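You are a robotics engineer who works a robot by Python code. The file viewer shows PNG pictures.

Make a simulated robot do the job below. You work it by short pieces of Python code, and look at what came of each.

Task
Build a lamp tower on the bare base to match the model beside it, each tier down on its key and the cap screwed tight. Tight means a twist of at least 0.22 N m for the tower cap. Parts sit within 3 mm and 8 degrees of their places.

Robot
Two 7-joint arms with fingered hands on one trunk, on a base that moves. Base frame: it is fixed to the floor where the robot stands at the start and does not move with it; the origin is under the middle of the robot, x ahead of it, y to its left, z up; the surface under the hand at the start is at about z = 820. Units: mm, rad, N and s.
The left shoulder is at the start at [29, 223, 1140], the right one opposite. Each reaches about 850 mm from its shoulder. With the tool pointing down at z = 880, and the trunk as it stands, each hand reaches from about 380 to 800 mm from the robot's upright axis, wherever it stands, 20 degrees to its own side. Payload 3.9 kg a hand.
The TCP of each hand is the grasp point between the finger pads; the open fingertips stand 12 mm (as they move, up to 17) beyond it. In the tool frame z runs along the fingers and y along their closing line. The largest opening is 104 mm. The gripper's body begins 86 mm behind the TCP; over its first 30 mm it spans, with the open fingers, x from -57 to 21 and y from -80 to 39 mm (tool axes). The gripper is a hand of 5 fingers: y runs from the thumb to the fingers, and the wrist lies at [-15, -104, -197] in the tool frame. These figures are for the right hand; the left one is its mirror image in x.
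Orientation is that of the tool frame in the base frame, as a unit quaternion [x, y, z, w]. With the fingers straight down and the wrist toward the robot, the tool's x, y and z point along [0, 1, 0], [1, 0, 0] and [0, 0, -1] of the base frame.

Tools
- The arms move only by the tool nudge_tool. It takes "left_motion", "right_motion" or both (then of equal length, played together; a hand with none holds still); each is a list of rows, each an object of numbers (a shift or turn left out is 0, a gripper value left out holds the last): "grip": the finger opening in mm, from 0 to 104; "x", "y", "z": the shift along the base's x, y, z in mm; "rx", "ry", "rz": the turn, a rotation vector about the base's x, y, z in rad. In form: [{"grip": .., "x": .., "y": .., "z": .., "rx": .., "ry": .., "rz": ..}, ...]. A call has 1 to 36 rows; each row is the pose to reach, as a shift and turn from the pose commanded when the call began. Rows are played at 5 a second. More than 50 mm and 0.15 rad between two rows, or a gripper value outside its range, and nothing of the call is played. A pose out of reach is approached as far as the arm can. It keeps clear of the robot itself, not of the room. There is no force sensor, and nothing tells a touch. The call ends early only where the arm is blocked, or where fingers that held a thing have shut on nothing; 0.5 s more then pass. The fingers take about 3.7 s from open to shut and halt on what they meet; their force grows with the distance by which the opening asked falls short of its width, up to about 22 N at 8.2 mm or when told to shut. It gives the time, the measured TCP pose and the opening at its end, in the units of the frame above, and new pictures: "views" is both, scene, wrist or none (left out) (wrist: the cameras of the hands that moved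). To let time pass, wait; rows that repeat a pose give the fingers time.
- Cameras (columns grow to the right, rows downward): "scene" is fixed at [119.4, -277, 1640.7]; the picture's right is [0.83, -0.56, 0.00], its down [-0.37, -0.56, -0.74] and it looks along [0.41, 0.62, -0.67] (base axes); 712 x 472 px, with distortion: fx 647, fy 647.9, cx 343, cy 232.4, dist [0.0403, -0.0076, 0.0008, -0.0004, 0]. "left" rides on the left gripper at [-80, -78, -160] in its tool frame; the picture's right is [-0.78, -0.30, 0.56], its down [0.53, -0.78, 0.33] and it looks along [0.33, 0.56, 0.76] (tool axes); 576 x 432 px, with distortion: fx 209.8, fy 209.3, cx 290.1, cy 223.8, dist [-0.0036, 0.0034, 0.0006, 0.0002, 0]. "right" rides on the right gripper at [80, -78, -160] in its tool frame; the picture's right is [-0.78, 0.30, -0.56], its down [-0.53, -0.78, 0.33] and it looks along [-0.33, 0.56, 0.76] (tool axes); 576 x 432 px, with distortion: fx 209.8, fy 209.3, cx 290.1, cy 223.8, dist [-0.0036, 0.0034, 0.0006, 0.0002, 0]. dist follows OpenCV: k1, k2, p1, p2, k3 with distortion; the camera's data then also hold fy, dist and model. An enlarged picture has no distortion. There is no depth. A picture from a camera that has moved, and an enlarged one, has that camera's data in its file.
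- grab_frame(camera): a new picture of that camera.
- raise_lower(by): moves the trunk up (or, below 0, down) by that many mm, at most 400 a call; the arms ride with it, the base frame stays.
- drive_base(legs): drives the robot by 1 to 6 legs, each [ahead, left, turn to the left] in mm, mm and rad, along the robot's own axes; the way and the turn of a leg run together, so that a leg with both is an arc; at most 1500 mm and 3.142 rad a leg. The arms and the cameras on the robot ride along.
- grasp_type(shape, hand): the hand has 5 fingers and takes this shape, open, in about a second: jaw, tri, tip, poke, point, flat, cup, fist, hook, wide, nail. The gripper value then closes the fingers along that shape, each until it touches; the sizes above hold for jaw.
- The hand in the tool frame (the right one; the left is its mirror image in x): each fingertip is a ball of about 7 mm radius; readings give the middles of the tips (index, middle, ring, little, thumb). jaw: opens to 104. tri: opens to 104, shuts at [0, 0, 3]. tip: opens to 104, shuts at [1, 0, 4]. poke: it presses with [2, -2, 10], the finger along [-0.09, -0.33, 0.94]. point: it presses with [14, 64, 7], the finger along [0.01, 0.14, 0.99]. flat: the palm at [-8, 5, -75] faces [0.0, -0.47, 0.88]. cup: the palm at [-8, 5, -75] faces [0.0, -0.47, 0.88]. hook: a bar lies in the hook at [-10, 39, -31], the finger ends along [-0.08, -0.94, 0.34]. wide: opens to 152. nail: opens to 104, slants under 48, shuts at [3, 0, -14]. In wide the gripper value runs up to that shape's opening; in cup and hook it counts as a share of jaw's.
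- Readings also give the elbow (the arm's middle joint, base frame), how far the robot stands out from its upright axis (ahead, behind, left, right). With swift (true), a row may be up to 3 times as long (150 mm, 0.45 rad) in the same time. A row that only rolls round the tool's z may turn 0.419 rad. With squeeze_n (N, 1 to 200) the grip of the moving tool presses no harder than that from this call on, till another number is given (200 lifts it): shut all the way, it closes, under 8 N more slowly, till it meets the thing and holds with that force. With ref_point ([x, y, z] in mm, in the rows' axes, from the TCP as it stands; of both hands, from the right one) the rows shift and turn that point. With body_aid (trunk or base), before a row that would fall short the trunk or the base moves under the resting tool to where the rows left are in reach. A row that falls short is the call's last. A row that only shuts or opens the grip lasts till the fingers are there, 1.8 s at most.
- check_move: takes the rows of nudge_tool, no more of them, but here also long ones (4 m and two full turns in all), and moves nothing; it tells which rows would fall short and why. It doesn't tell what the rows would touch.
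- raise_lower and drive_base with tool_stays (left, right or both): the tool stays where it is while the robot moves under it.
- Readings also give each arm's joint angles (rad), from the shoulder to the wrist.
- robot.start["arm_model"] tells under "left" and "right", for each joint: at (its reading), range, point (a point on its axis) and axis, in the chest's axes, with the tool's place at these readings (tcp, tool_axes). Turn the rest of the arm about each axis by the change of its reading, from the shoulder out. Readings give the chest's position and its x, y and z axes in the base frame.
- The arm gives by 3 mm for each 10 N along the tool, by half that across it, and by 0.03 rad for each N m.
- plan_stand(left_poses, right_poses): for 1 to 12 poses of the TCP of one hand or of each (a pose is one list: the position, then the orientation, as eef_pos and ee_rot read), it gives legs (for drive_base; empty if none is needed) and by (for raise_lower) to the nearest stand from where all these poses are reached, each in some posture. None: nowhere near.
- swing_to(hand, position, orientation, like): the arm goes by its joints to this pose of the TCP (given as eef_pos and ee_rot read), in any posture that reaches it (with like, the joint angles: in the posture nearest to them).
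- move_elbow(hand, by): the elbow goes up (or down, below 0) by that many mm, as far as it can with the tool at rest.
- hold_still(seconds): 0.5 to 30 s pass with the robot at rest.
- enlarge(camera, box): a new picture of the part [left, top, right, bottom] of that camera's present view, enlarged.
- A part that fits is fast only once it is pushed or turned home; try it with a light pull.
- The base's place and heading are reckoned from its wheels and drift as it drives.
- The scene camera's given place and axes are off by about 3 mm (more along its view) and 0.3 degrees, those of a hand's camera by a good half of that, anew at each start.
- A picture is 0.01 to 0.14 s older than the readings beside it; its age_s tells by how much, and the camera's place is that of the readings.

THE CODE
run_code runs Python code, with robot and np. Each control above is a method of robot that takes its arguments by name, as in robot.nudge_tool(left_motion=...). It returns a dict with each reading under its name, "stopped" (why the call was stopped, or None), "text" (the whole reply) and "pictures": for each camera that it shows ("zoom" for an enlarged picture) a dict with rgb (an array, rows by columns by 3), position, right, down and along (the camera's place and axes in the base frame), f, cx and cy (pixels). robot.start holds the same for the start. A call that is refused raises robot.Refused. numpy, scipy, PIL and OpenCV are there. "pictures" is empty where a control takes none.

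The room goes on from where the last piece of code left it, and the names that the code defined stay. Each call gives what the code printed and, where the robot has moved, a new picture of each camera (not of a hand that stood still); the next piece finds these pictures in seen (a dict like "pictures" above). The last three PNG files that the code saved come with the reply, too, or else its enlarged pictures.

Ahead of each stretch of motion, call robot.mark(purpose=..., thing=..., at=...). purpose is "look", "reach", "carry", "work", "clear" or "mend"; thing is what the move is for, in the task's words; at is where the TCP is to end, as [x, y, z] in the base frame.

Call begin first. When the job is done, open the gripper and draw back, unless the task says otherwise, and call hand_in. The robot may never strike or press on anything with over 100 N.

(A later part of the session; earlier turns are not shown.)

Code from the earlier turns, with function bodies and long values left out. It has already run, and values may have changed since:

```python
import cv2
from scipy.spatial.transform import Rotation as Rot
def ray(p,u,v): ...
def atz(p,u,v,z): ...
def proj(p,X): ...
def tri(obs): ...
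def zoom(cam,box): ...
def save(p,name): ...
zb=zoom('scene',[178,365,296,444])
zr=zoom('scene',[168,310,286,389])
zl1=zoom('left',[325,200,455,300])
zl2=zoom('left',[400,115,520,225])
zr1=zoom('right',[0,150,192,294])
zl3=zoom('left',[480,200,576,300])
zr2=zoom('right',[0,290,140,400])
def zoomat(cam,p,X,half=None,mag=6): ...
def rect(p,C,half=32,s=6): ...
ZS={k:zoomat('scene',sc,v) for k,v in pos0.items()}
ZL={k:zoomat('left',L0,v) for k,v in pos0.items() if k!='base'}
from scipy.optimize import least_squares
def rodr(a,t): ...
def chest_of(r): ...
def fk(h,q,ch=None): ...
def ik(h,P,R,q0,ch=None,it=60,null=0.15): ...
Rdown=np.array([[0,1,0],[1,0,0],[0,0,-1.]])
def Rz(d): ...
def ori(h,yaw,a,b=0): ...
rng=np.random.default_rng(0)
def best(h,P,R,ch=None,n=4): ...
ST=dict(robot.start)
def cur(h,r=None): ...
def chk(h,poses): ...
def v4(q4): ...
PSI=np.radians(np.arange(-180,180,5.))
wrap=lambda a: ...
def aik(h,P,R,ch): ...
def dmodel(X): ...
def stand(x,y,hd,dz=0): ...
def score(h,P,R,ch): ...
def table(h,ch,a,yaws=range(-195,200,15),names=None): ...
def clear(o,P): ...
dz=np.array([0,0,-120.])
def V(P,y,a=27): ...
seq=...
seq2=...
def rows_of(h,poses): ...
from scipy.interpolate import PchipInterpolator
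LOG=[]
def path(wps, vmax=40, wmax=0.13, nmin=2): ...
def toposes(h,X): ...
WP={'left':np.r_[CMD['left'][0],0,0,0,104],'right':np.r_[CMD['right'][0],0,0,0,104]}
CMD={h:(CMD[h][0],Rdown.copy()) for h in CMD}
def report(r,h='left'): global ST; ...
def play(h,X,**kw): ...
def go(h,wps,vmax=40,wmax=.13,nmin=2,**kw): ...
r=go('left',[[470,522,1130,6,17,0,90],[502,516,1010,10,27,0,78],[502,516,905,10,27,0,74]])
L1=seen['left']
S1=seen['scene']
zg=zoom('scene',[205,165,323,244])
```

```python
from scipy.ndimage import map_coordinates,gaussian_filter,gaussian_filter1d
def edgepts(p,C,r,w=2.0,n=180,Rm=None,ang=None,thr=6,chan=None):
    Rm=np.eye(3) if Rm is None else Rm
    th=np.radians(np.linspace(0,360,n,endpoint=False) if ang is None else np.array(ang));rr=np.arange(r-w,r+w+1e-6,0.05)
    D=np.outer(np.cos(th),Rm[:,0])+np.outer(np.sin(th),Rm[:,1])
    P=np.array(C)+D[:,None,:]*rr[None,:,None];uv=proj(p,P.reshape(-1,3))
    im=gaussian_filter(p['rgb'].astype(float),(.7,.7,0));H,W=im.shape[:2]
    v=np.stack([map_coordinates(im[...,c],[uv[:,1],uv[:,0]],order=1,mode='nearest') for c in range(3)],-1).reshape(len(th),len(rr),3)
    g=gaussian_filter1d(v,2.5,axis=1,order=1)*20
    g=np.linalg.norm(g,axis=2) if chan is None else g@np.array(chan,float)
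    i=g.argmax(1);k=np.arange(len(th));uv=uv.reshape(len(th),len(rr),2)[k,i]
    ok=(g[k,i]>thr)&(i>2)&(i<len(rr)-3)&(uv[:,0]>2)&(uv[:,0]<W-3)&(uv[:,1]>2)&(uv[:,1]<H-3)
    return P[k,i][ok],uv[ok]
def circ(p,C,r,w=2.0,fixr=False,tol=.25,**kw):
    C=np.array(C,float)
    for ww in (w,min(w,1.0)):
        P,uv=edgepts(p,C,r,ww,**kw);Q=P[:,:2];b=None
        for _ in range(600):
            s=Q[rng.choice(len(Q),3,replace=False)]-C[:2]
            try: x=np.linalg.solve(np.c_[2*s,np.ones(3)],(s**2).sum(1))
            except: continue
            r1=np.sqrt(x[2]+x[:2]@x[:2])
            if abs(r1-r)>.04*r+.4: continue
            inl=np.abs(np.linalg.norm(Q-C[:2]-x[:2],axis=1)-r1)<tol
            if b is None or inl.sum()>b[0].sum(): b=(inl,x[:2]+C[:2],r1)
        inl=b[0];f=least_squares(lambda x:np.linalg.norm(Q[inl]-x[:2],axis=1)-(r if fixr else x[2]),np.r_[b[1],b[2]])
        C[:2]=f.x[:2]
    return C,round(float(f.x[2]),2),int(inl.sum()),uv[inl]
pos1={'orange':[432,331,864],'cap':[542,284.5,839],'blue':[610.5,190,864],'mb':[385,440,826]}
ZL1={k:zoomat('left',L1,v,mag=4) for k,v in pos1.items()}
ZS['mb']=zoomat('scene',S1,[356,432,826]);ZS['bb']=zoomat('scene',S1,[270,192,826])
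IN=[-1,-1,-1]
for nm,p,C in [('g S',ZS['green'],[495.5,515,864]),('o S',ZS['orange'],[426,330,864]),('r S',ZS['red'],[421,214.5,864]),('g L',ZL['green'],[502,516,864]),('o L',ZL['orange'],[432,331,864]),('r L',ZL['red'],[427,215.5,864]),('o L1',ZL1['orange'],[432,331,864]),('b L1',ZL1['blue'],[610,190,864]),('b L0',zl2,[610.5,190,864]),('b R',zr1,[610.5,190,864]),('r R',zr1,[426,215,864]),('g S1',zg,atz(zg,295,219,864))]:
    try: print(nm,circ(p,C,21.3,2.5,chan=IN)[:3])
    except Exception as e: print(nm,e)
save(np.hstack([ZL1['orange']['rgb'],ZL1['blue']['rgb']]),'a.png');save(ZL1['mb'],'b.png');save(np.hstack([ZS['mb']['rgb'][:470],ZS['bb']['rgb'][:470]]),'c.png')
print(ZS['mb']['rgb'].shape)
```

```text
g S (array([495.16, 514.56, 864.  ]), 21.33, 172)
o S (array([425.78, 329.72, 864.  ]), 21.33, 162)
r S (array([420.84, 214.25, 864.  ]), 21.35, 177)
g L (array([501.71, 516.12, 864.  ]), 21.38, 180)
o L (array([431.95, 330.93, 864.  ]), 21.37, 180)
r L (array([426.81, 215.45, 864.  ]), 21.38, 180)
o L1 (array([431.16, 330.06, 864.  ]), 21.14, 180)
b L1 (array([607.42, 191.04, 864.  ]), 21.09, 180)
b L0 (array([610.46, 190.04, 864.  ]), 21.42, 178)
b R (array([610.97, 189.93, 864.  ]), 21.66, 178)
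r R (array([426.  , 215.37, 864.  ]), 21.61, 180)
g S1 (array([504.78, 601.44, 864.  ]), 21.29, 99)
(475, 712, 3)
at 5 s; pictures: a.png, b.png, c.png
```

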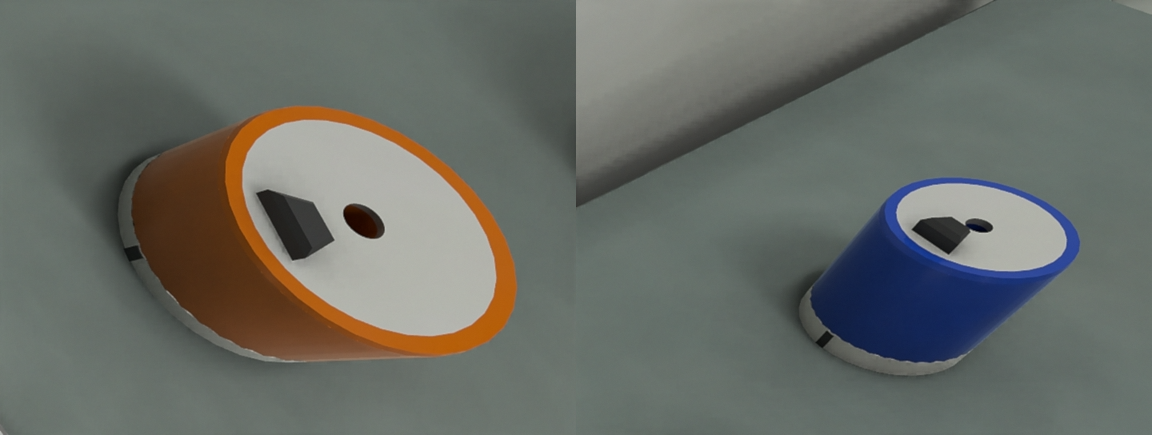

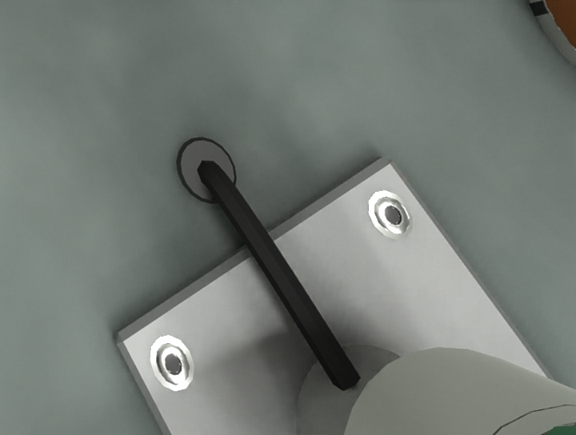

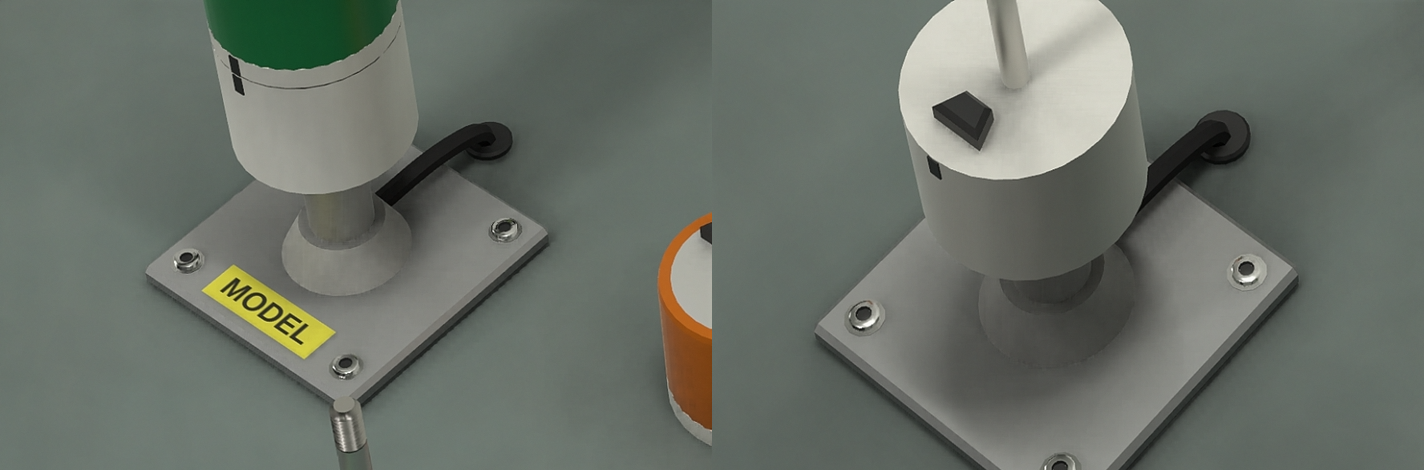

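```python
OBS=[]  # (kind,name,cam,view,pic,data)
FEAT={}
def addc(name,cam,view,p,C,r,w=2.5,**kw):
    c,rr,n,uv=circ(p,C,r,w,**kw);OBS.append(('c',name,cam,view,p,uv[np.linspace(0,len(uv)-1,16).astype(int)]));FEAT.setdefault(name,np.r_[c,r]);print(name,view,c,rr,n)
def addp(name,cam,view,p,uv,z):
    OBS.append(('p',name,cam,view,p,np.array(uv,float)));FEAT.setdefault(name,atz(p,*uv,z))
def corr(p,x):
    M=np.c_[p['right'],p['down'],p['along']];U,_,Vt=np.linalg.svd(M);M=U@Vt
    M2=M@Rot.from_rotvec(np.radians(x[3:6])).as_matrix()
    return {**p,'position':p['position']+M@x[:3],'right':M2[:,0],'down':M2[:,1],'along':M2[:,2]}
def back(p,uv,z):
    d=np.outer((uv[:,0]-p['cx'])/p['f'],p['right'])+np.outer((uv[:,1]-p['cy'])/p['f'],p['down'])+p['along']
    return p['position']+d*((z-p['position'][2])/d[:,2])[:,None]
TIERS=('green0','green','orange','red','blue')
def bundle(verbose=True):
    global CAL,VW
    cams=['scene','left','right'];views=sorted({o[3] for o in OBS if o[2]!='scene'});names=list(FEAT)
    off={};k=18+6*len(views)
    for n in names: off[n]=slice(k,k+len(FEAT[n]));k+=len(FEAT[n])
    x0=np.r_[np.zeros(18+6*len(views)),np.concatenate([FEAT[n] for n in names])]
    def res(x,split=False):
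        out=[]
        for kind,n,cam,view,p,d in OBS:
            c=x[6*cams.index(cam):][:6].copy()
            if cam!='scene': c+=x[18+6*views.index(view):][:6]
            q=corr(p,c);F=x[off[n]]
            if kind=='c': out.append((np.linalg.norm(back(q,d,F[2])[:,:2]-F[:2],axis=1)-F[3])/.3)
            else: out.append((proj(q,F[:3])[0]-d)*((F[:3]-q['position'])@q['along'])/q['f']/.3)
        if split: return out
        out.append(x[:18]/np.r_[3,3,5,.25,.25,.25,[1.5,1.5,2.5,.15,.15,.15]*2])
        out.append(x[18:18+6*len(views)]/np.tile([.5,.5,.5,.1,.1,.1],len(views)))
        T=np.array([x[off[n]][2:4] for n in names if n.rstrip('0123456789') in TIERS]);out.append(((T-T.mean(0))/[.1,.02]).ravel())
        B=np.array([x[off[n]][2] for n in names if n.startswith('bolt')]);out.append((B-B.mean())/.1)
        if 'base' in off:
            out.append((x[off['base']][:2]-x[off['tip']][:2])/.2)
            out.append((x[off['base']][:2]-(x[off['bolt+-']][:2]+x[off['bolt-+']][:2])/2)/.2)
        return np.concatenate(out)
    f=least_squares(res,x0);x=f.x;sd=np.sqrt(np.diag(np.linalg.pinv(f.jac.T@f.jac)))
    CAL={c:x[6*i:6*i+6] for i,c in enumerate(cams)};VW={v:x[18+6*i:24+6*i] for i,v in enumerate(views)}
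    for n in names: FEAT[n]=x[off[n]]
    if verbose:
        print('cost',round(f.cost,1),CAL,VW)
        for n in names:
            if not n.startswith('bolt'):print(n,FEAT[n],sd[off[n]])
        print('bad',[(o[1],o[3],round(float(np.abs(r_).max()),1)) for o,r_ in zip(OBS,res(x,True)) if np.abs(r_).max()>1.5])
for nm,cam,vw,p,C in [('green0','scene','S',ZS['green'],[495.5,515,864]),('orange','scene','S',ZS['orange'],[426,330,864]),('red','scene','S',ZS['red'],[421,214.5,864]),('green0','left','L0',ZL['green'],[502,516,864]),('orange','left','L0',ZL['orange'],[432,331,864]),('red','left','L0',ZL['red'],[427,215.5,864]),('orange','left','L1',ZL1['orange'],[432,331,864]),('blue','left','L1',ZL1['blue'],[608,191,864]),('blue','left','L0',zl2,[610.5,190,864]),('blue','right','R0',zr1,[610.5,190,864]),('red','right','R0',zr1,[426,215,864]),('green','scene','S',zg,[504.8,601.4,864])]:
    addc(nm,cam,vw,p,C,21.3,chan=IN)
addc('base','scene','S',zb,atz(zb,349,245,912),25,chan=IN)
addp('tip','scene','S',zr,(328.5,135),1060)
for nm,cam,vw,p,uv in [('bolt+-','scene','S',ZS['bb'],(1246.3-712,268.5)),('bolt-+','scene','S',ZS['bb'],(862.7-712,313.8)),('bolt--','scene','S',ZS['bb'],(1059.5-712,467)),
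  ('bolt+-','left','L0',zl3,(486,137)),('bolt++','left','L0',zl3,(365,247.5)),('bolt+-','right','R0',zr2,(217.5,140.5)),('bolt--','right','R0',zr2,(130.5,334.5)),
  ('boltm+-','scene','S',ZS['mb'],(504.5,227.5)),('boltm-+','scene','S',ZS['mb'],(186.5,258)),('boltm--','scene','S',ZS['mb'],(344.5,363.5)),
  ('boltm+-','left','L1',ZL1['mb'],(393.5,214.7)),('boltm++','left','L1',ZL1['mb'],(173.5,364.5)),('boltm+-','left','L0',zl1,(467,320)),('boltm--','left','L0',zl1,(467,320)),('boltm-+','left','L0',zl1,(379.5,406.5)),('boltm++','left','L0',zl1,(281,321.5))]:
    if nm=='boltm+-' and vw=='L0': continue
    addp(nm,cam,vw,p,uv,827)
bundle()
save(np.hstack([rect(corr(zg,CAL['scene']),FEAT['green'][:3]),rect(corr(zb,CAL['scene']),FEAT['base'][:3])]),'rect.png')
```

```text
green0 S [495.16 514.56 864.  ] 21.33 172
orange S [425.78 329.72 864.  ] 21.33 162
red S [420.84 214.25 864.  ] 21.35 177
green0 L0 [501.71 516.12 864.  ] 21.38 180
orange L0 [431.95 330.93 864.  ] 21.37 180
red L0 [426.81 215.45 864.  ] 21.38 180
orange L1 [431.16 330.06 864.  ] 21.14 180
blue L1 [607.41 191.05 864.  ] 21.08 180
blue L0 [610.46 190.04 864.  ] 21.42 178
blue R0 [610.97 189.93 864.  ] 21.65 177
red R0 [426.   215.37 864.  ] 21.61 180
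green S [504.78 601.44 864.  ] 21.28 98
base S [267.   192.44 912.  ] 24.99 176
cost 14.7 {'scene': array([ 0.02, -0.05, -3.42,  0.12,  0.3 , -0.1 ]), 'left': array([-0.14, -0.86, -2.43,  0.08,  0.09, -0.02]), 'right': array([ 0.73, -0.08,  1.14, -0.14,  0.07, -0.06])} {'L0': array([ 0.41, -0.06,  0.13, -0.01,  0.04,  0.07]), 'L1': array([-0.43, -0.04, -0.23,  0.05, -0.  , -0.08]), 'R0': array([ 0.08, -0.01,  0.05, -0.06,  0.03, -0.03])}
green0 [501.32 513.47 864.9   21.44] [1.54 1.41 1.82 0.06]
orange [431.08 328.05 864.92  21.43] [1.41 1.15 1.81 0.06]
red [425.82 212.3  864.89  21.44] [1.4  1.09 1.81 0.06]
blue [609.77 186.56 864.9   21.45] [1.61 1.17 1.82 0.06]
green [511.12 600.66 864.9   21.44] [1.61 1.59 1.82 0.06]
base [270.59 188.91 915.24  24.97] [1.39 1.15 1.75 0.1 ]
tip [ 270.6   188.91 1061.94] [1.4  1.17 1.61]
bad []
at 5 s; pictures: rect.png
```

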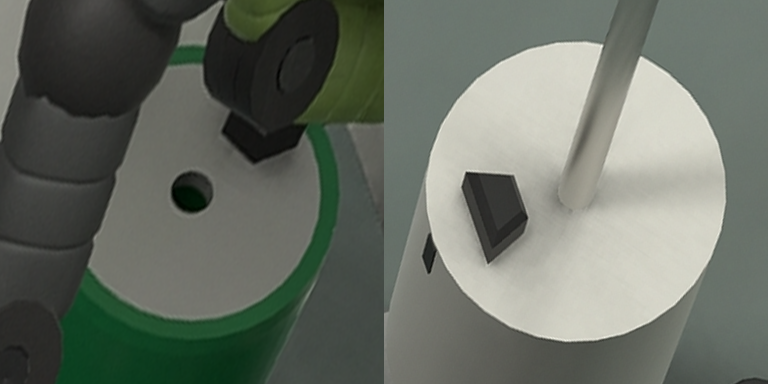

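```python
P,R=cur('left');q=corr(zg,CAL['scene'])
def ontool(p,uv,x):
    P,R=cur('left');o,d=ray(p,*uv);o=R.T@(o-P);d=R.T@d;return o+d*(x-o[0])/d[0]
for nm,uv,x in [('ringDIP',(312,161),17),('ringPIP',(382,137),17),('idxPIP',(507,110),-20),('idxDIP',(536,187),-18),('idxtip',(531,238),-8.2),('midtip',(498,234),9.2),('thumb',(279,370),.3)]:
    print(nm,ontool(q,uv,x))
print(proj(q,P+np.array(ST['left_fingertips'])@R.T))
GC=np.array([.4,0,4.])
def tcp_for(C,yaw,a,b=0,gc=GC): return np.array(C,float)-ori('left',yaw,a,b)@gc
Pg=tcp_for([511,601,852],10,27);print(Pg)
print(chk('left',[(Pg+[0,0,50],ori('left',10,27)),(Pg,ori('left',10,27))])['text'])
```

```text
ringDIP [ 17.    -1.19 -39.66]
ringPIP [ 17.    23.38 -35.97]
idxPIP [-20.    45.1  -36.31]
idxDIP [-18.    46.46 -10.67]
idxtip [-8.2  44.5   5.81]
midtip [ 9.2  44.32  5.61]
thumb [  0.3  -44.31   5.6 ]
[[529.41 233.76]
 [495.35 230.41]
 [263.23 116.35]
 [233.38  98.12]
 [275.62 363.23]]
[510.75 602.44 855.75]
every row is in reach
left fingertips at the last pose, as now bent (base frame): [[555.0, 599.0, 856.0], [552.0, 614.0, 849.0], [495.0, 646.0, 895.0], [492.0, 658.0, 895.0], [466.0, 591.0, 854.0]]
at 5 s; pictures: scene
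```

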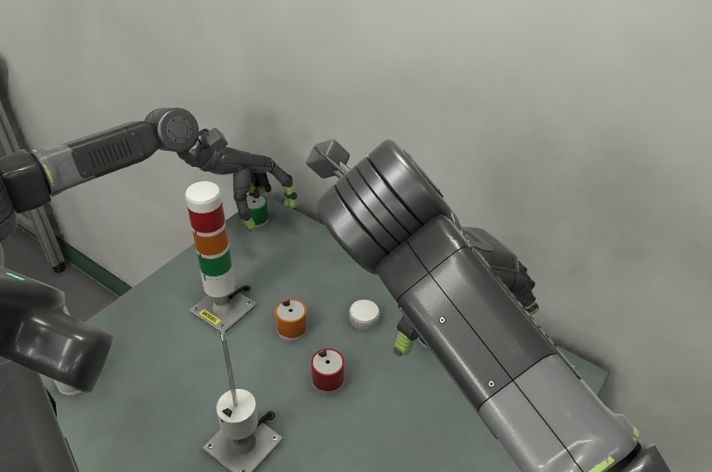

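```python
robot.mark(purpose='reach',thing='green tier',at=[511,602,855])
r=go('left',[[508,580,903,10,27,0,70],[511.5,604.5,890,10,27,0,68]])
print(r['left_fingertips'])
def fkcheck():
    p,R,_,_=fk('left',ST['left_joint angles'],chest_of(ST));print('fk-cmd',p-CMD['left'][0],np.degrees(Rot.from_matrix(R@CMD['left'][1].T).as_rotvec()))
fkcheck()
L2=robot.grab_frame(camera='left')['pictures']['left']
z=zoomat('left',L2,FEAT['green'][:3],mag=4);zg2=z
zs=zoomat('scene',S1,[505,600,875])
```

```text
3 rows
t 5.7 stopped None pos [511.1 602.9 889.2] err [-0.4 -1.6 -0.8] rot err deg [-0.11  0.29 -0.39] grip 68.3 
 q [0.866, 1.206, -0.578, 0.85, 1.85, -1.114, -0.307] elbow [131.3, 525.3, 1062.9] chest [-10.0, 3.6, 1141.9]
{"left joints allow a turn about the tool's z of": [0.349, -1.92]}
[[-7.8, 41.0, 3.6], [8.9, 41.5, 4.5], [24.5, -7.6, -54.9], [35.6, -8.1, -62.3], [-0.3, -42.1, 3.4]]
fk-cmd [-1.71 -3.26  2.43] [ 0.03  0.19 -0.35]
at 6 s; pictures: scene, left, 049_zoom.png, 050_zoom.png
```

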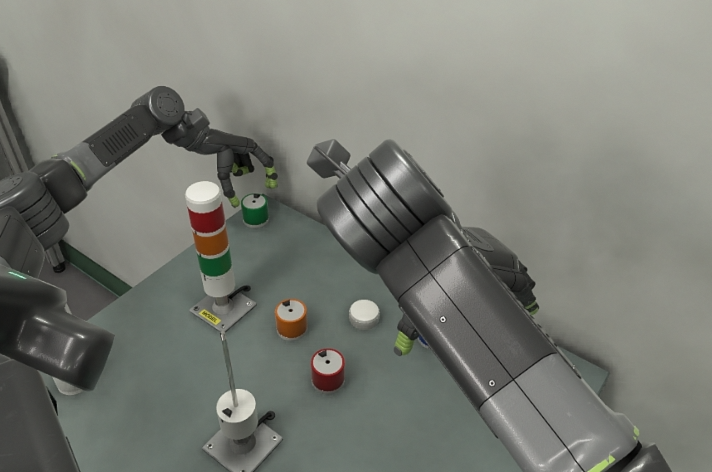

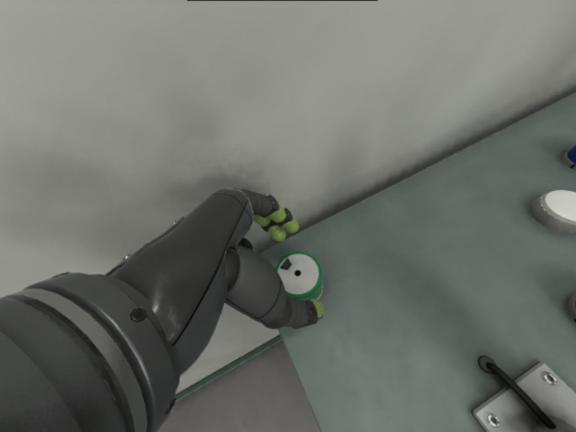

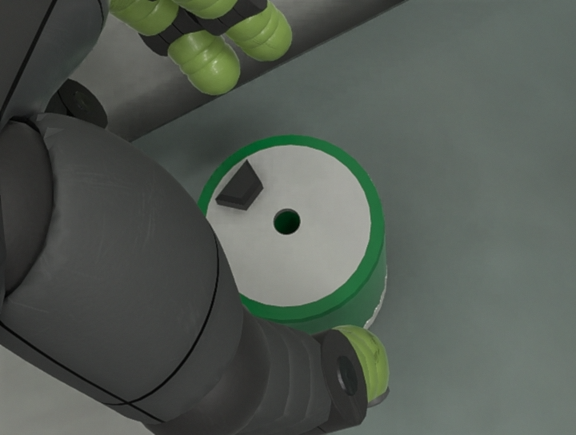

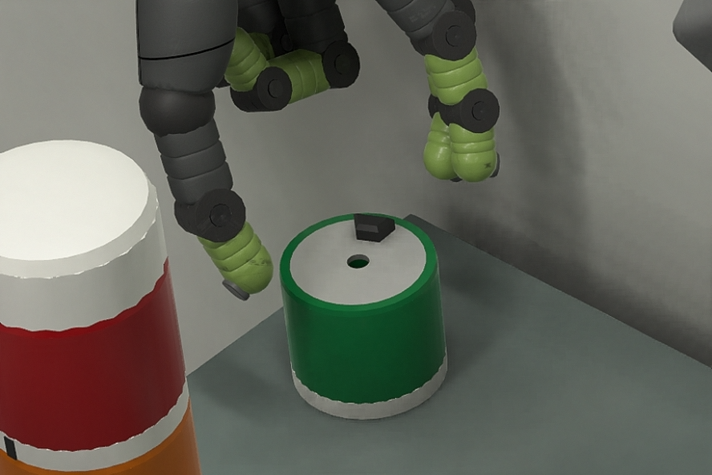

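```python
addc('green','left','L2',zg2,atz(zg2,287,221.5,865),21.3,chan=IN)
OBS[:]=[o for o in OBS if not(o[1]=='green' and o[2]=='scene')]
addc('green','scene','S',zs,[504.8,601.4,864],21.3,chan=IN)
zmb=zoomat('left',L2,[385,440,826],mag=4)
print(proj(corr(zmb,CAL['left']),[FEAT['boltm+-'],FEAT['boltm++']]))
bundle()
P,R=cur('left');tips=P+np.array(ST['left_fingertips'])@R.T
print(proj(corr(zg2,CAL['left']),tips),proj(zg2,tips),proj(corr(zs,CAL['scene']),tips),P+R@GC)
```

```text
green L2 [509.83 601.26 865.  ] 21.06 153
green S [504.76 601.37 864.  ] 21.32 162
[[472.62 213.94]
 [249.6  385.16]]
cost 15.4 {'scene': array([ 0.13,  0.26, -3.78,  0.13,  0.29, -0.11]), 'left': array([-0.08, -0.94, -2.47,  0.08,  0.08, -0.01]), 'right': array([ 0.71, -0.  ,  1.29, -0.14,  0.06, -0.07])} {'L0': array([ 0.43,  0.01,  0.12, -0.04,  0.05,  0.07]), 'L1': array([-0.48,  0.13, -0.18,  0.03, -0.02, -0.07]), 'L2': array([ 0.05, -0.24, -0.04,  0.04,  0.01, -0.  ]), 'R0': array([ 0.08, -0.  ,  0.05, -0.06,  0.03, -0.03])}
green0 [501.19 513.58 864.54  21.45] [1.46 1.27 1.68 0.06]
orange [430.95 328.03 864.56  21.44] [1.37 1.08 1.68 0.06]
red [425.71 212.22 864.51  21.45] [1.37 1.04 1.68 0.06]
blue [609.73 186.53 864.53  21.45] [1.54 1.13 1.68 0.06]
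green [511.02 600.72 864.52  21.44] [1.51 1.39 1.68 0.06]
base [270.41 188.78 914.89  24.98] [1.37 1.11 1.62 0.1 ]
tip [ 270.42  188.78 1061.66] [1.38 1.12 1.52]
bad []
[[249.4   34.05]
 [202.56  66.7 ]
 [ 16.12 225.73]
 [-55.22 249.26]
 [336.58 365.36]] [[250.25  29.36]
 [202.91  62.47]
 [ 13.3  222.57]
 [-59.14 246.41]
 [338.6  364.34]] [[467.59 152.68]
 [442.01 152.69]
 [225.63  42.29]
 [198.52  20.6 ]
 [242.65 263.74]] [511.32 601.45 885.46]
at 6 s; pictures: 052_zoom.png
```

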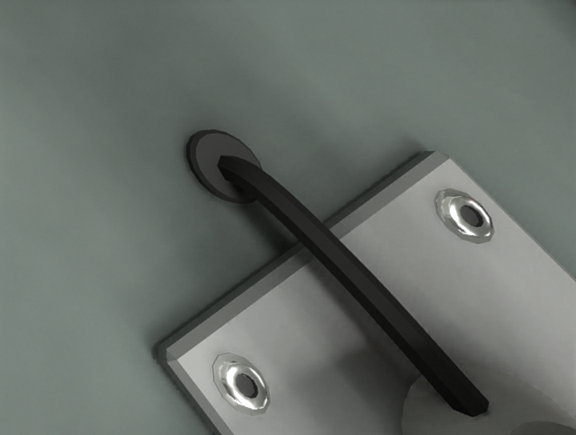

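```python
addp('boltm+-','left','L2',zmb,(472.5,215.5),827);addp('boltm++','left','L2',zmb,(245.5,385.5),827)
X=list(path([WP['left'],[511.3,604.5,856,10,27,0,66]],vmax=14))+[[511.3,604.5,856,10,27,0,36]]
r=play('left',X,squeeze_n=15)
print(r['left_fingertips'])
L=robot.grab_frame(camera='left')['pictures']['left']
zg3=zoomat('left',L,FEAT['green'][:3],mag=4)
zs3=zoomat('scene',S1,[505,600,865])
```

```text
t 8.0 stopped None pos [510.  603.5 857.4] err [-1.3 -1.   1.4] rot err deg [ 0.06  0.19 -0.2 ] grip 42.4 
 q [0.833, 1.183, -0.621, 0.812, 1.909, -1.054, -0.37] elbow [134.6, 521.9, 1053.4] chest [-8.5, 2.1, 1141.5]
{"left joints allow a turn about the tool's z of": [0.349, -1.92]}
[[-8.9, 26.9, 3.4], [8.8, 28.8, 4.4], [24.7, -6.4, -60.6], [36.2, -8.1, -66.4], [0.7, -30.2, 2.7]]
at 8 s; pictures: scene, left, 055_zoom.png, 056_zoom.png
```

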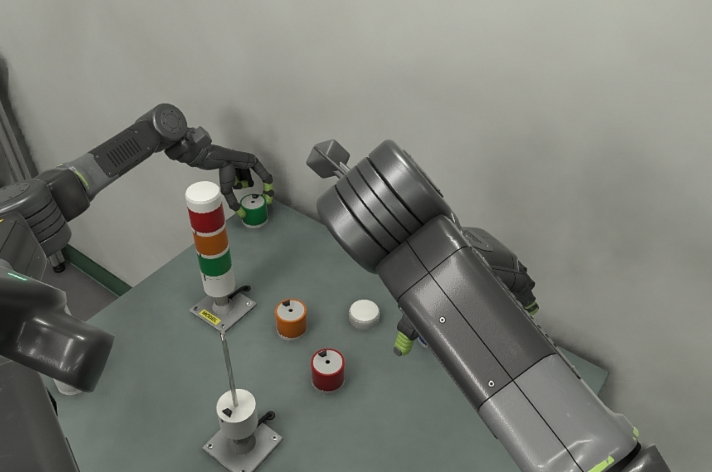

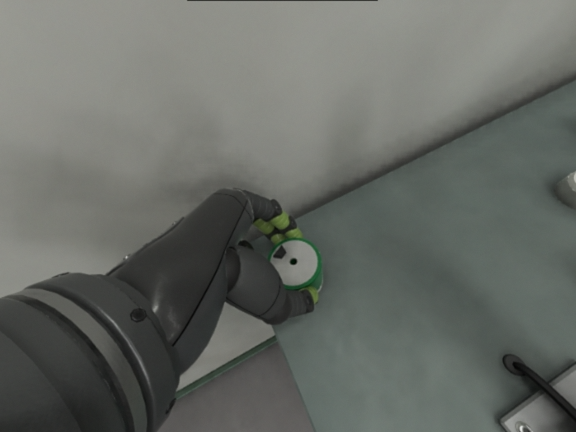

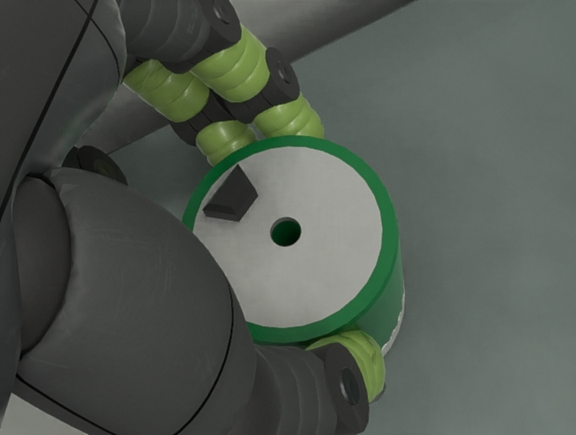

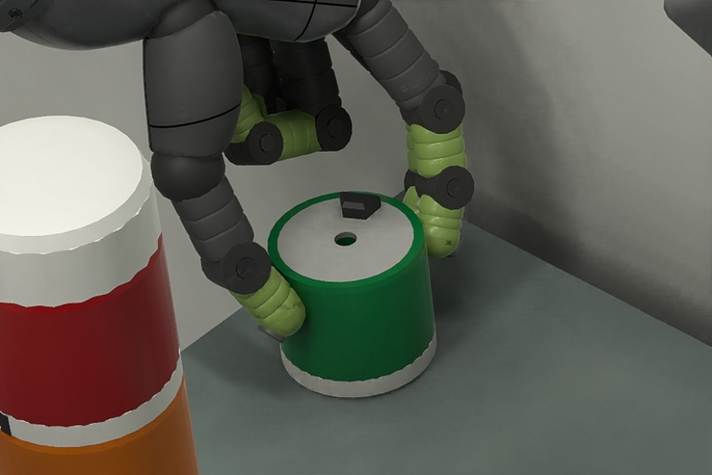

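```python
robot.mark(purpose='carry',thing='green tier',at=[270,189,952])
r=robot.raise_lower(by=120);report(r);print(r['chest axes'],r['right_eef_pos'],r['trunk travel left (down, up)'],r['robot x, y, heading']);print(r['left_fingertips'])
L=robot.grab_frame(camera='left')['pictures']['left']
zg4=zoomat('left',L,cur('left')[0]+[0,0,8],mag=4)
zs4=zoomat('scene',S1,cur('left')[0])
print(zs4['position'])
```

```text
t 10.1 stopped None pos [510.5 603.5 975. ] err [ -0.8  -1.  119. ] rot err deg [ 0.01 -0.17  0.05] grip 41.4 
 q [0.754, 0.962, -0.094, 0.691, 1.403, -1.244, -0.4] elbow [152.4, 492.4, 1138.8] chest [-27.7, 2.7, 1264.4]
[[1.0, 0.0, -0.0027], [0.0, 1.0, -0.0024], [0.0027, 0.0024, 1.0]] [437.1, 2.2, 1280.9] [-377.0, 14.0] [0.2, -1.2, -0.002]
[[-9.3, 26.7, 3.6], [8.8, 28.8, 4.4], [25.7, -5.0, -64.2], [36.8, -5.6, -70.2], [0.7, -30.2, 2.7]]
[ 119.4 -277.  1640.7]
at 10 s; pictures: scene, right, left, 060_zoom.png, 061_zoom.png
```

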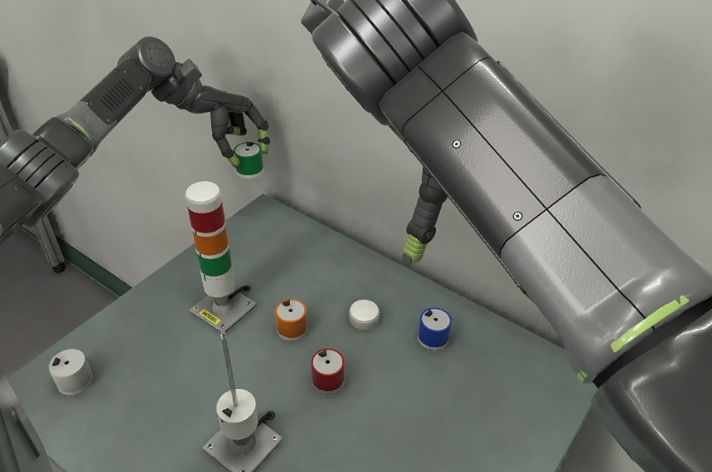

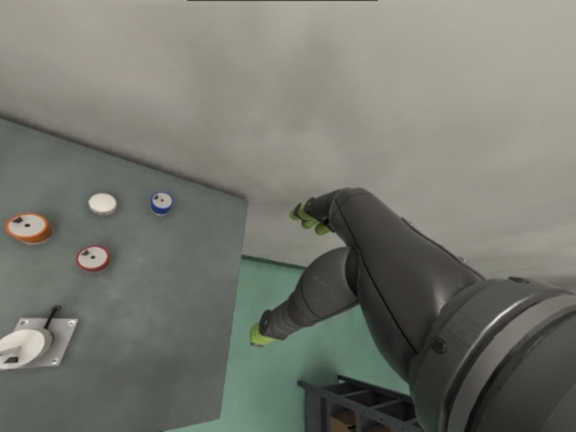

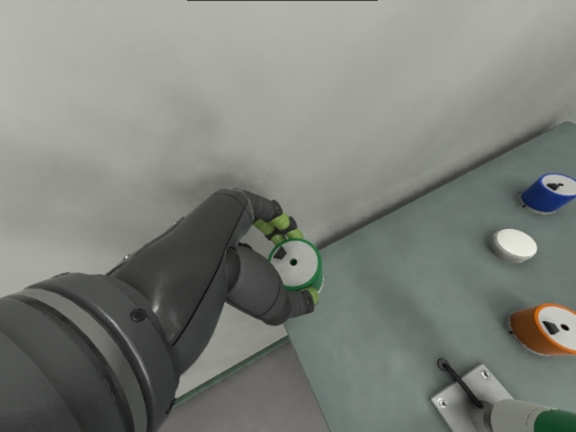

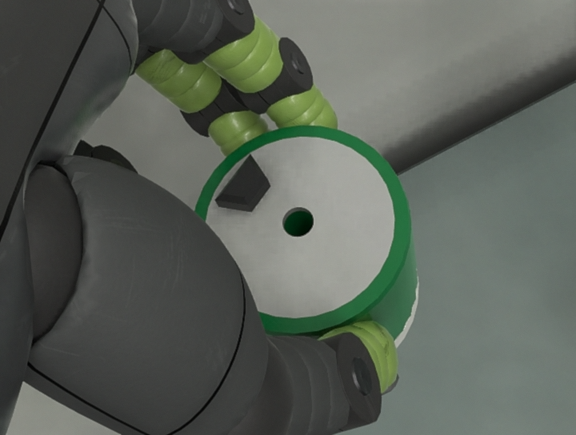

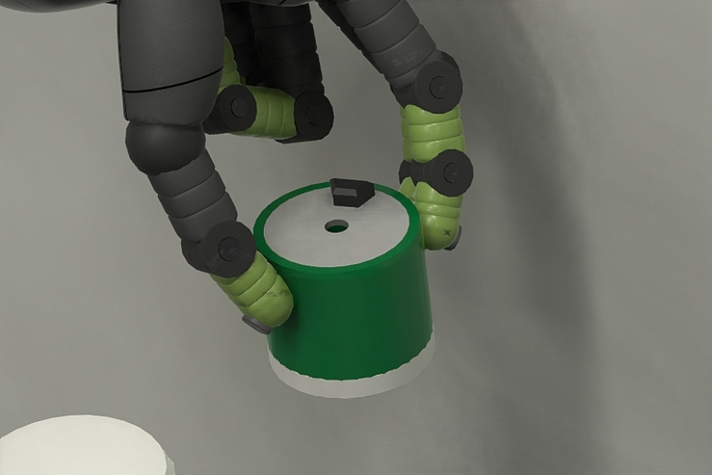

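```python
R1=seen['right'];S2=seen['scene'];L3=L
CMD['left']=(cur('left')[0],CMD['left'][1]);WP['left'][:3]=CMD['left'][0]
CMD['right']=(cur('right')[0],CMD['right'][1]);WP['right'][:3]=CMD['right'][0]
def iscol(v,col):
    c=v/(v.sum(-1,keepdims=True)+3)
    if col=='green': return (c[...,0]<.22)&(c[...,1]>.45)
    if col=='orange': return (c[...,0]>.48)&(c[...,2]<.2)
    if col=='red': return (c[...,0]>.52)&(c[...,1]<.24)
def axis(t): n=np.array([np.tan(np.radians(t[0])),np.tan(np.radians(t[1])),1]);return n/np.linalg.norm(n)
GEO=dict(rb=25.,hb=38.6,ri=21.44)
def tier_edges(p,x,g):
    C=x[:3];n=axis(x[3:5]);w=p['position']-C;e1=w-(w@n)*n;D=np.linalg.norm(e1);e1/=D;e2=np.cross(n,e1)
    d=lambda t:np.outer(np.cos(t),e1)+np.outer(np.sin(t),e2)
    t=np.linspace(0,2*np.pi,72,endpoint=False);P=[C+g['ri']*d(t)];O=[-d(t)]
    if D>g['rb']+5:
        a=np.arccos(g['rb']/D);hs=np.linspace(3,g['hb']-3,22)
        for s in (a,-a):
            dd=d(np.full(len(hs),s));P.append(C+g['rb']*dd-np.outer(hs,n));O.append(dd)
        t=np.linspace(-a*.85,a*.85,44);P.append(C+g['rb']*d(t)-g['hb']*n);O.append(d(t))
    P=np.vstack(P);O=np.vstack(O);T=np.cross(n,O)
    if len(P)>72: T[72:116]=n
    uv=proj(p,P);tt=proj(p,P+.1*T)-uv;N=np.c_[tt[:,1],-tt[:,0]];N/=np.linalg.norm(N,axis=1)[:,None]
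    N*=np.sign(((proj(p,P+.1*O)-uv)*N).sum(1))[:,None]
    return uv,N
def fit_tier(ps,x,col,geo=False,wins=(25,12,6,4),fixtilt=False,show='fit.png'):
    x=np.array(x,float);g=dict(GEO);ims=[gaussian_filter(p['rgb'].astype(float),(.7,.7,0)) for p in ps]
    for w in wins:
        M=[]
        for p,im in zip(ps,ims):
            uv,N=tier_edges(p,x,g);s=np.arange(-w-3,w+3.01,.25);Q=uv[:,None]+N[:,None]*s[None,:,None]
            v=np.stack([map_coordinates(im[...,c],[Q[...,1],Q[...,0]],order=1,mode='nearest') for c in range(3)],-1)
            gr=np.linalg.norm(gaussian_filter1d(v,2,axis=1,order=1),axis=2)*4;m=iscol(v,col)
            ok=m[:,:-24]&~m[:,24:];sc_=gr[:,12:-12]*ok;i=sc_.argmax(1);k=np.arange(len(uv))
            M.append((Q[k,i+12],sc_[k,i]>3))
        def res(y,split=False):
            gg=dict(g,rb=y[5],hb=y[6]) if geo else g;out=[]
            for p,(Q,ok) in zip(ps,M):
                uv,N=tier_edges(p,y,gg);out.append(((uv-Q)*N).sum(1)[ok])
            if split: return out
            if fixtilt: out.append(np.repeat(y[3:5],100)*5)
            return np.concatenate(out)
        f=least_squares(res,np.r_[x,g['rb'],g['hb']] if geo else x,loss='cauchy',f_scale=max(.6,w/6));x=f.x[:5]
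        if geo: g.update(rb=f.x[5],hb=f.x[6])
    outs=[]
    for p in ps:
        im=p['rgb'].copy()
        for u,v in tier_edges(p,x,g)[0]: cv2.circle(im,(int(round(u)),int(round(v))),1,(255,0,255),-1)
        outs.append(np.pad(im,((0,480-im.shape[0]),(0,0),(0,0))))
    if show: save(np.hstack(outs),show)
    print('top',x[:3],'tilt',x[3:5],'bottom',x[:3]-45*axis(x[3:5]),[(int((np.abs(r_)<1).sum()),round(float(np.median(np.abs(r_))),2)) for r_ in res(f.x,True)],g if geo else '')
    return x
cs=lambda p:corr(p,CAL['scene']);cl=lambda p:corr(p,CAL['left']);cr=lambda p:corr(p,CAL['right'])
for nm,p in [('green',zs),('orange',ZS['orange']),('red',ZS['red'])]:
    fit_tier([cs(p)],np.r_[FEAT[nm][:3],0,0],nm,geo=True,wins=(6,4),show=None)
fit_tier([cs(zs),cl(zg2)],np.r_[FEAT['green'][:3],0,0],'green',geo=True,wins=(6,4),show=None)
C0=tri([(cs(zs4),337,226),(cl(zg4),298,221.5)]);print(C0)
fit_tier([cs(zs4)],np.r_[C0[0],0,0],'green',show=None)
fit_tier([cl(zg4)],np.r_[C0[0],0,0],'green',show=None)
xg=fit_tier([cs(zs4),cl(zg4)],np.r_[C0[0],0,0],'green')
```

```text
top [510.92 600.54 864.66] tilt [0.15 0.16] bottom [510.81 600.41 819.66] [(113, 0.18)] {'rb': np.float64(23.614463070323414), 'hb': np.float64(39.121815210791), 'ri': 21.44}
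top [431.14 328.43 864.05] tilt [-0.11 -0.04] bottom [431.23 328.46 819.05] [(117, 0.21)] {'rb': np.float64(24.29942248687888), 'hb': np.float64(38.90142774176419), 'ri': 21.44}
top [425.79 212.22 864.45] tilt [-0.06  0.03] bottom [425.84 212.2  819.45] [(97, 0.23)] {'rb': np.float64(24.592535206166108), 'hb': np.float64(38.46595997492514), 'ri': 21.44}
top [510.83 600.84 864.32] tilt [-0.02  0.4 ] bottom [510.85 600.53 819.32] [(110, 0.51), (61, 0.43)] {'rb': np.float64(23.69773713847068), 'hb': np.float64(38.88783518118065), 'ri': 21.44}
(array([510.17, 601.2 , 982.89]), [0.09, 0.09])
top [513.69 610.05 976.52] tilt [-0.32  0.92] bottom [513.94 609.32 931.53] [(103, 0.25)] 
top [514.34 600.79 972.81] tilt [-12.75  -5.  ] bottom [524.24 604.62 929.08] [(39, 1.11)] 
top [510.11 601.35 983.25] tilt [-0.31  0.86] bottom [510.35 600.68 938.26] [(65, 0.77), (61, 0.42)]
at 10 s; pictures: fit.png
```

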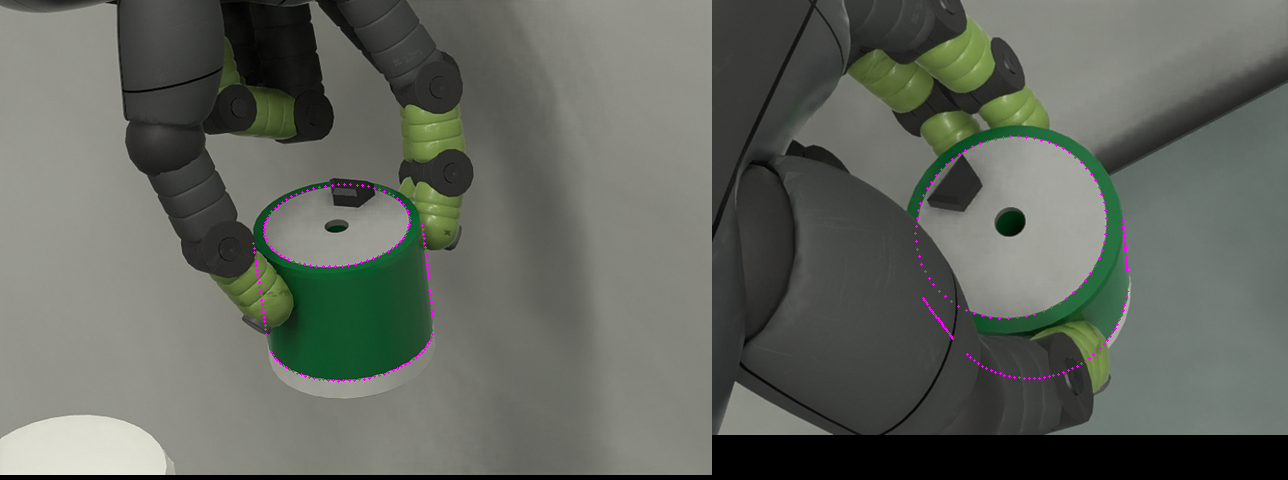

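```python
GEO.update(rb=24.5,hb=38.7)
xg=fit_tier([cs(zs4),cl(zg4)],xg,'green',wins=(6,4),show=None)
def inhand(x):
    P,R=cur('left');Ct=R.T@(x[:3]-P);nt=R.T@axis(x[3:5])
    ab=least_squares(lambda v:(ori('left',0,*v)@nt)[:2],[27,0]).x
    print('in hand',Ct,nt,'a,b',ab);return Ct,nt,ab
Ct,nt,ab=inhand(xg)
AX=FEAT['tip'][:2].copy()
def wp(top,yaw,grip=36): return np.r_[tcp_for(top,yaw,*ab,gc=Ct),yaw,ab,grip]
wps=[[490,560,1060,3,27,0,36],[470,420,1125,-25,27,0,36],[380,250,1130,-62,*ab,36],wp([*AX,1062+45+12],-90)]
X=path([WP['left']]+wps);print(len(X),chk('left',toposes('left',X))['text'])
r=play('left',X)
L=robot.grab_frame(camera='left')['pictures']['left']
zl=zoomat('left',L,cur('left')[0]+[0,0,0],mag=4)
zs_=zoomat('scene',S1,cur('left')[0]-[0,0,25])
```

```text
top [510.11 601.32 983.18] tilt [-0.09  1.23] bottom [510.18 600.35 938.19] [(86, 0.71), (61, 0.37)] 
in hand [-5.57 -0.74 -6.34] [-0.44  0.01 -0.9 ] a,b [25.79 -0.29]
17 every row is in reach
left fingertips at the last pose, as now bent (base frame): [[263.0, 161.0, 1113.0], [279.0, 159.0, 1105.0], [324.0, 192.0, 1160.0], [337.0, 192.0, 1159.0], [272.0, 217.0, 1110.0]]
t 14.0 stopped None pos [ 273.4  187.  1112.9] err [ 0.73 -1.    2.03] rot err deg [ 0.04 -0.25 -0.06] grip 40.9 
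 q [0.85, 0.901, -0.555, 2.03, 2.061, -1.747, -0.312] elbow [180.4, 474.8, 1134.7] chest [-28.1, 1.5, 1263.0]
{"left joints allow a turn about the tool's z of": [2.443, -3.84]}
at 14 s; pictures: scene, left, 066_zoom.png, 067_zoom.png
```

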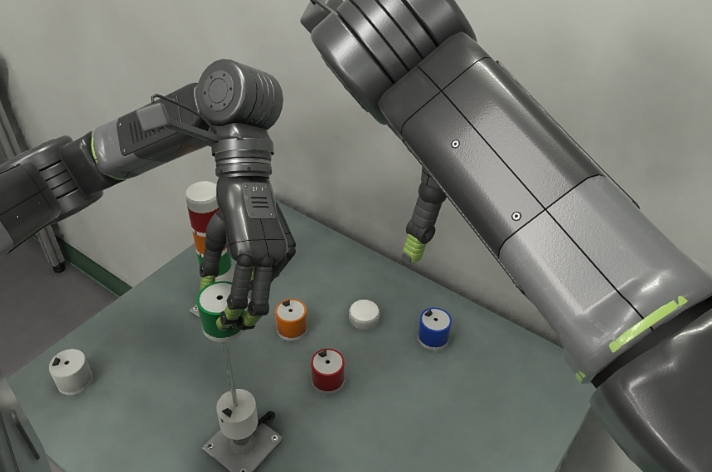

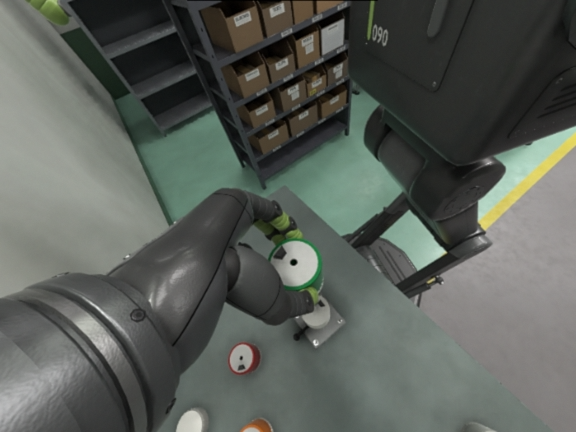

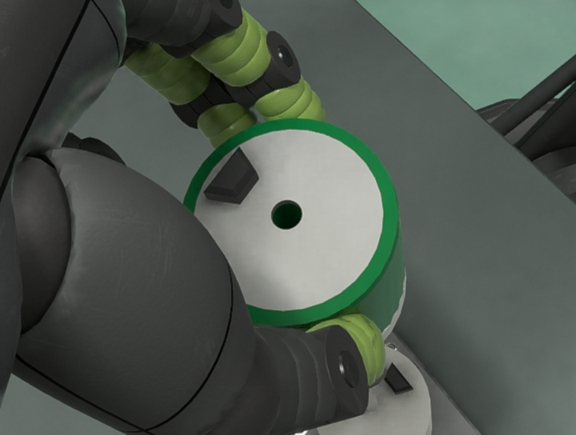

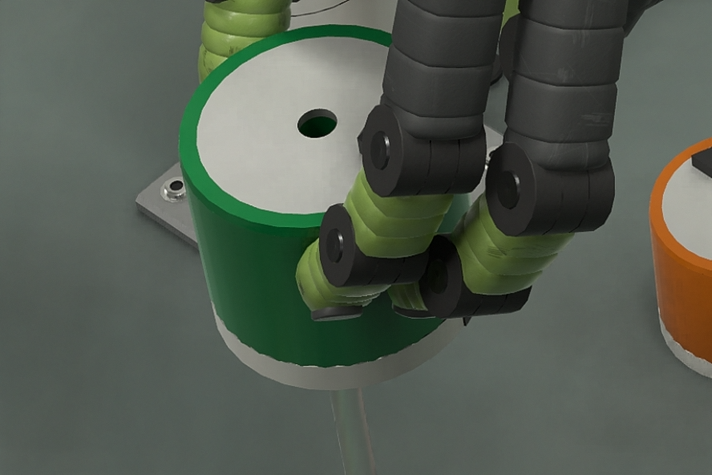

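```python
def autoobs(view,cam,pic,names,mag=6):
    c=lambda p:corr(p,CAL[cam]);H,W=pic['rgb'].shape[:2]
    for nm in names:
        F=FEAT[nm];u,v=proj(c(pic),F[:3])[0]
        if not(0<u<W and 0<v<H) or (F[:3]-pic['position'])@pic['along']<0: print(nm,'out');continue
        z=zoomat(cam,c(pic),F[:3],mag=mag);uv=proj(c(z),F[:3])[0]
        try:
            o=circ(z,atz(z,*uv,F[2]),F[3],2.5,chan=IN)
            if o[2]>90: addc(nm,cam,view,z,o[0],F[3],chan=IN)
            else: print(nm,'weak',o[:3])
        except Exception as e: print(nm,'fail')
L4=L
autoobs('L4','left',L4,['red','orange'])
autoobs('S','scene',S1,['blue'])
R1=robot.grab_frame(camera='right')['pictures']['right']
autoobs('R1','right',R1,['red','orange','blue'])
zlb=zoomat('left',L4,[270,189,860]);zrb=zoomat('right',R1,[270,189,860])
BN=['bolt+-','bolt++','bolt-+','bolt--']
print(proj(cl(zlb),[FEAT[b] for b in BN]),proj(cr(zrb),[FEAT[b] for b in BN]))
save(np.hstack([zlb['rgb'],zrb['rgb']]),'a.png')
```

```text
red L4 [424.27 215.21 864.51] 21.22 180
orange out
blue S [603.87 188.   864.53] 21.29 177
red R1 [426.27 215.   864.51] 21.5 180
orange R1 [431.37 331.14 864.56] 21.5 180
blue R1 [610.92 189.63 864.53] 21.52 180
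[[161.47 221.2 ]
 [275.47 383.16]
 [420.45 256.43]
 [297.74 107.84]] [[419.52  89.57]
 [143.11  85.16]
 [ 16.88 330.37]
 [324.59 313.86]]
at 14 s; pictures: a.png
```

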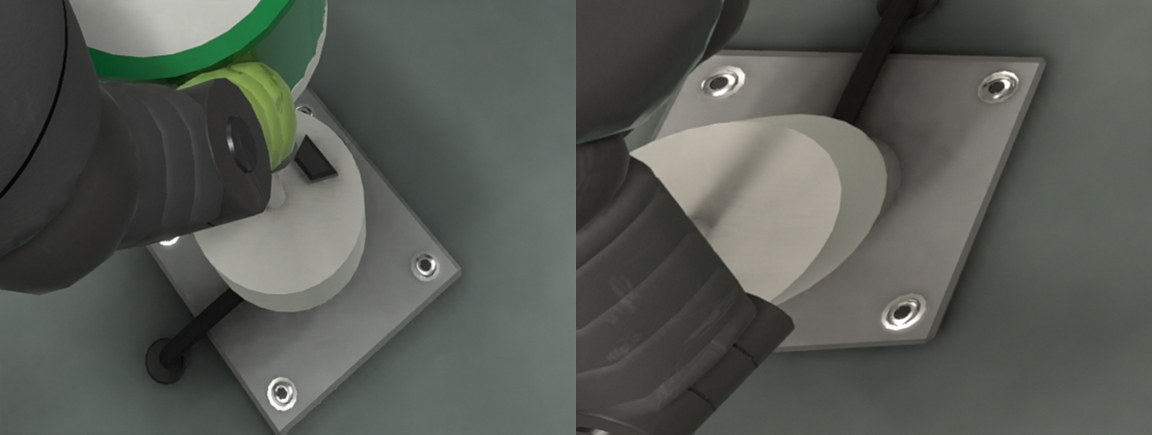

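```python
addp('bolt++','left','L4',zlb,(282,393.5),827);addp('bolt-+','left','L4',zlb,(426,265.5),827)
addp('bolt+-','right','R1',zrb,(996-576,88),827);addp('bolt++','right','R1',zrb,(720.5-576,82),827);addp('bolt--','right','R1',zrb,(902-576,313),827)
addc('base','left','L4',zlb,atz(zlb,277,203,915),25,chan=IN)
bundle()
clv=lambda p,v:corr(p,CAL['left']+VW[v])
C0=tri([(cs(zs_),317,123.5),(clv(zl,'L4'),286.5,214.5)]);print(C0)
fit_tier([cs(zs_)],np.r_[C0[0],0,0],'green',wins=(10,6,4),show=None)
xg=fit_tier([cs(zs_),clv(zl,'L4')],np.r_[C0[0],0,0],'green',wins=(10,6,4))
print(FEAT['tip']);inhand(xg)
save(np.hstack([rect(clv(zl,'L4'),xg[:3],s=8),rect(clv(zlb,'L4'),FEAT['base'][:3],s=8),rect(cs(zb),FEAT['base'][:3],s=8)]),'rect.png')
```

```text
base L4 [270.68 192.09 915.  ] 24.53 111
cost 26.6 {'scene': array([ 0.84,  1.73, -1.57,  0.23,  0.26, -0.06]), 'left': array([-0.72, -1.48, -2.44,  0.13, -0.01,  0.04]), 'right': array([ 0.46, -0.16,  1.28, -0.14,  0.07, -0.  ])} {'L0': array([ 0.61,  0.37,  0.31, -0.06,  0.08,  0.04]), 'L1': array([-0.49,  0.11, -0.09,  0.04, -0.  , -0.06]), 'L2': array([-0.01, -0.33, -0.07,  0.02,  0.01,  0.02]), 'L4': array([-0.2 , -0.31, -0.25,  0.06, -0.09,  0.02]), 'R0': array([ 0.08, -0.09,  0.04, -0.03,  0.03, -0.01]), 'R1': array([-0.03,  0.07,  0.01, -0.03, -0.  ,  0.01])}
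green0 [502.22 514.5  864.39  21.45] [0.79 0.7  1.48 0.05]
orange [431.81 328.82 864.42  21.45] [0.71 0.59 1.48 0.05]
red [426.47 213.   864.38  21.45] [0.75 0.65 1.48 0.04]
blue [610.72 187.16 864.36  21.46] [0.99 0.81 1.48 0.05]
green [512.06 601.71 864.4   21.45] [0.84 0.79 1.48 0.05]
base [271.43 189.69 914.38  24.9 ] [0.65 0.62 1.42 0.07]
tip [ 271.45  189.68 1060.6 ] [0.67 0.65 1.37]
bad [('boltm++', 'L0', 1.6), ('base', 'L4', 1.5)]
(array([ 274.27,  187.18, 1119.64]), [0.3, 0.3])
top [ 274.9   188.19 1118.68] tilt [-0.37  0.13] bottom [ 275.19  188.09 1073.68] [(70, 0.2)] 
top [ 274.26  187.24 1119.93] tilt [-0.82  0.27] bottom [ 274.9   187.02 1074.93] [(50, 0.57), (48, 0.58)] 
[ 271.45  189.68 1060.6 ]
in hand [-2.25 -0.21 -6.71] [-0.44 -0.   -0.9 ] a,b [26.36  0.02]
at 14 s; pictures: fit.png, rect.png
```

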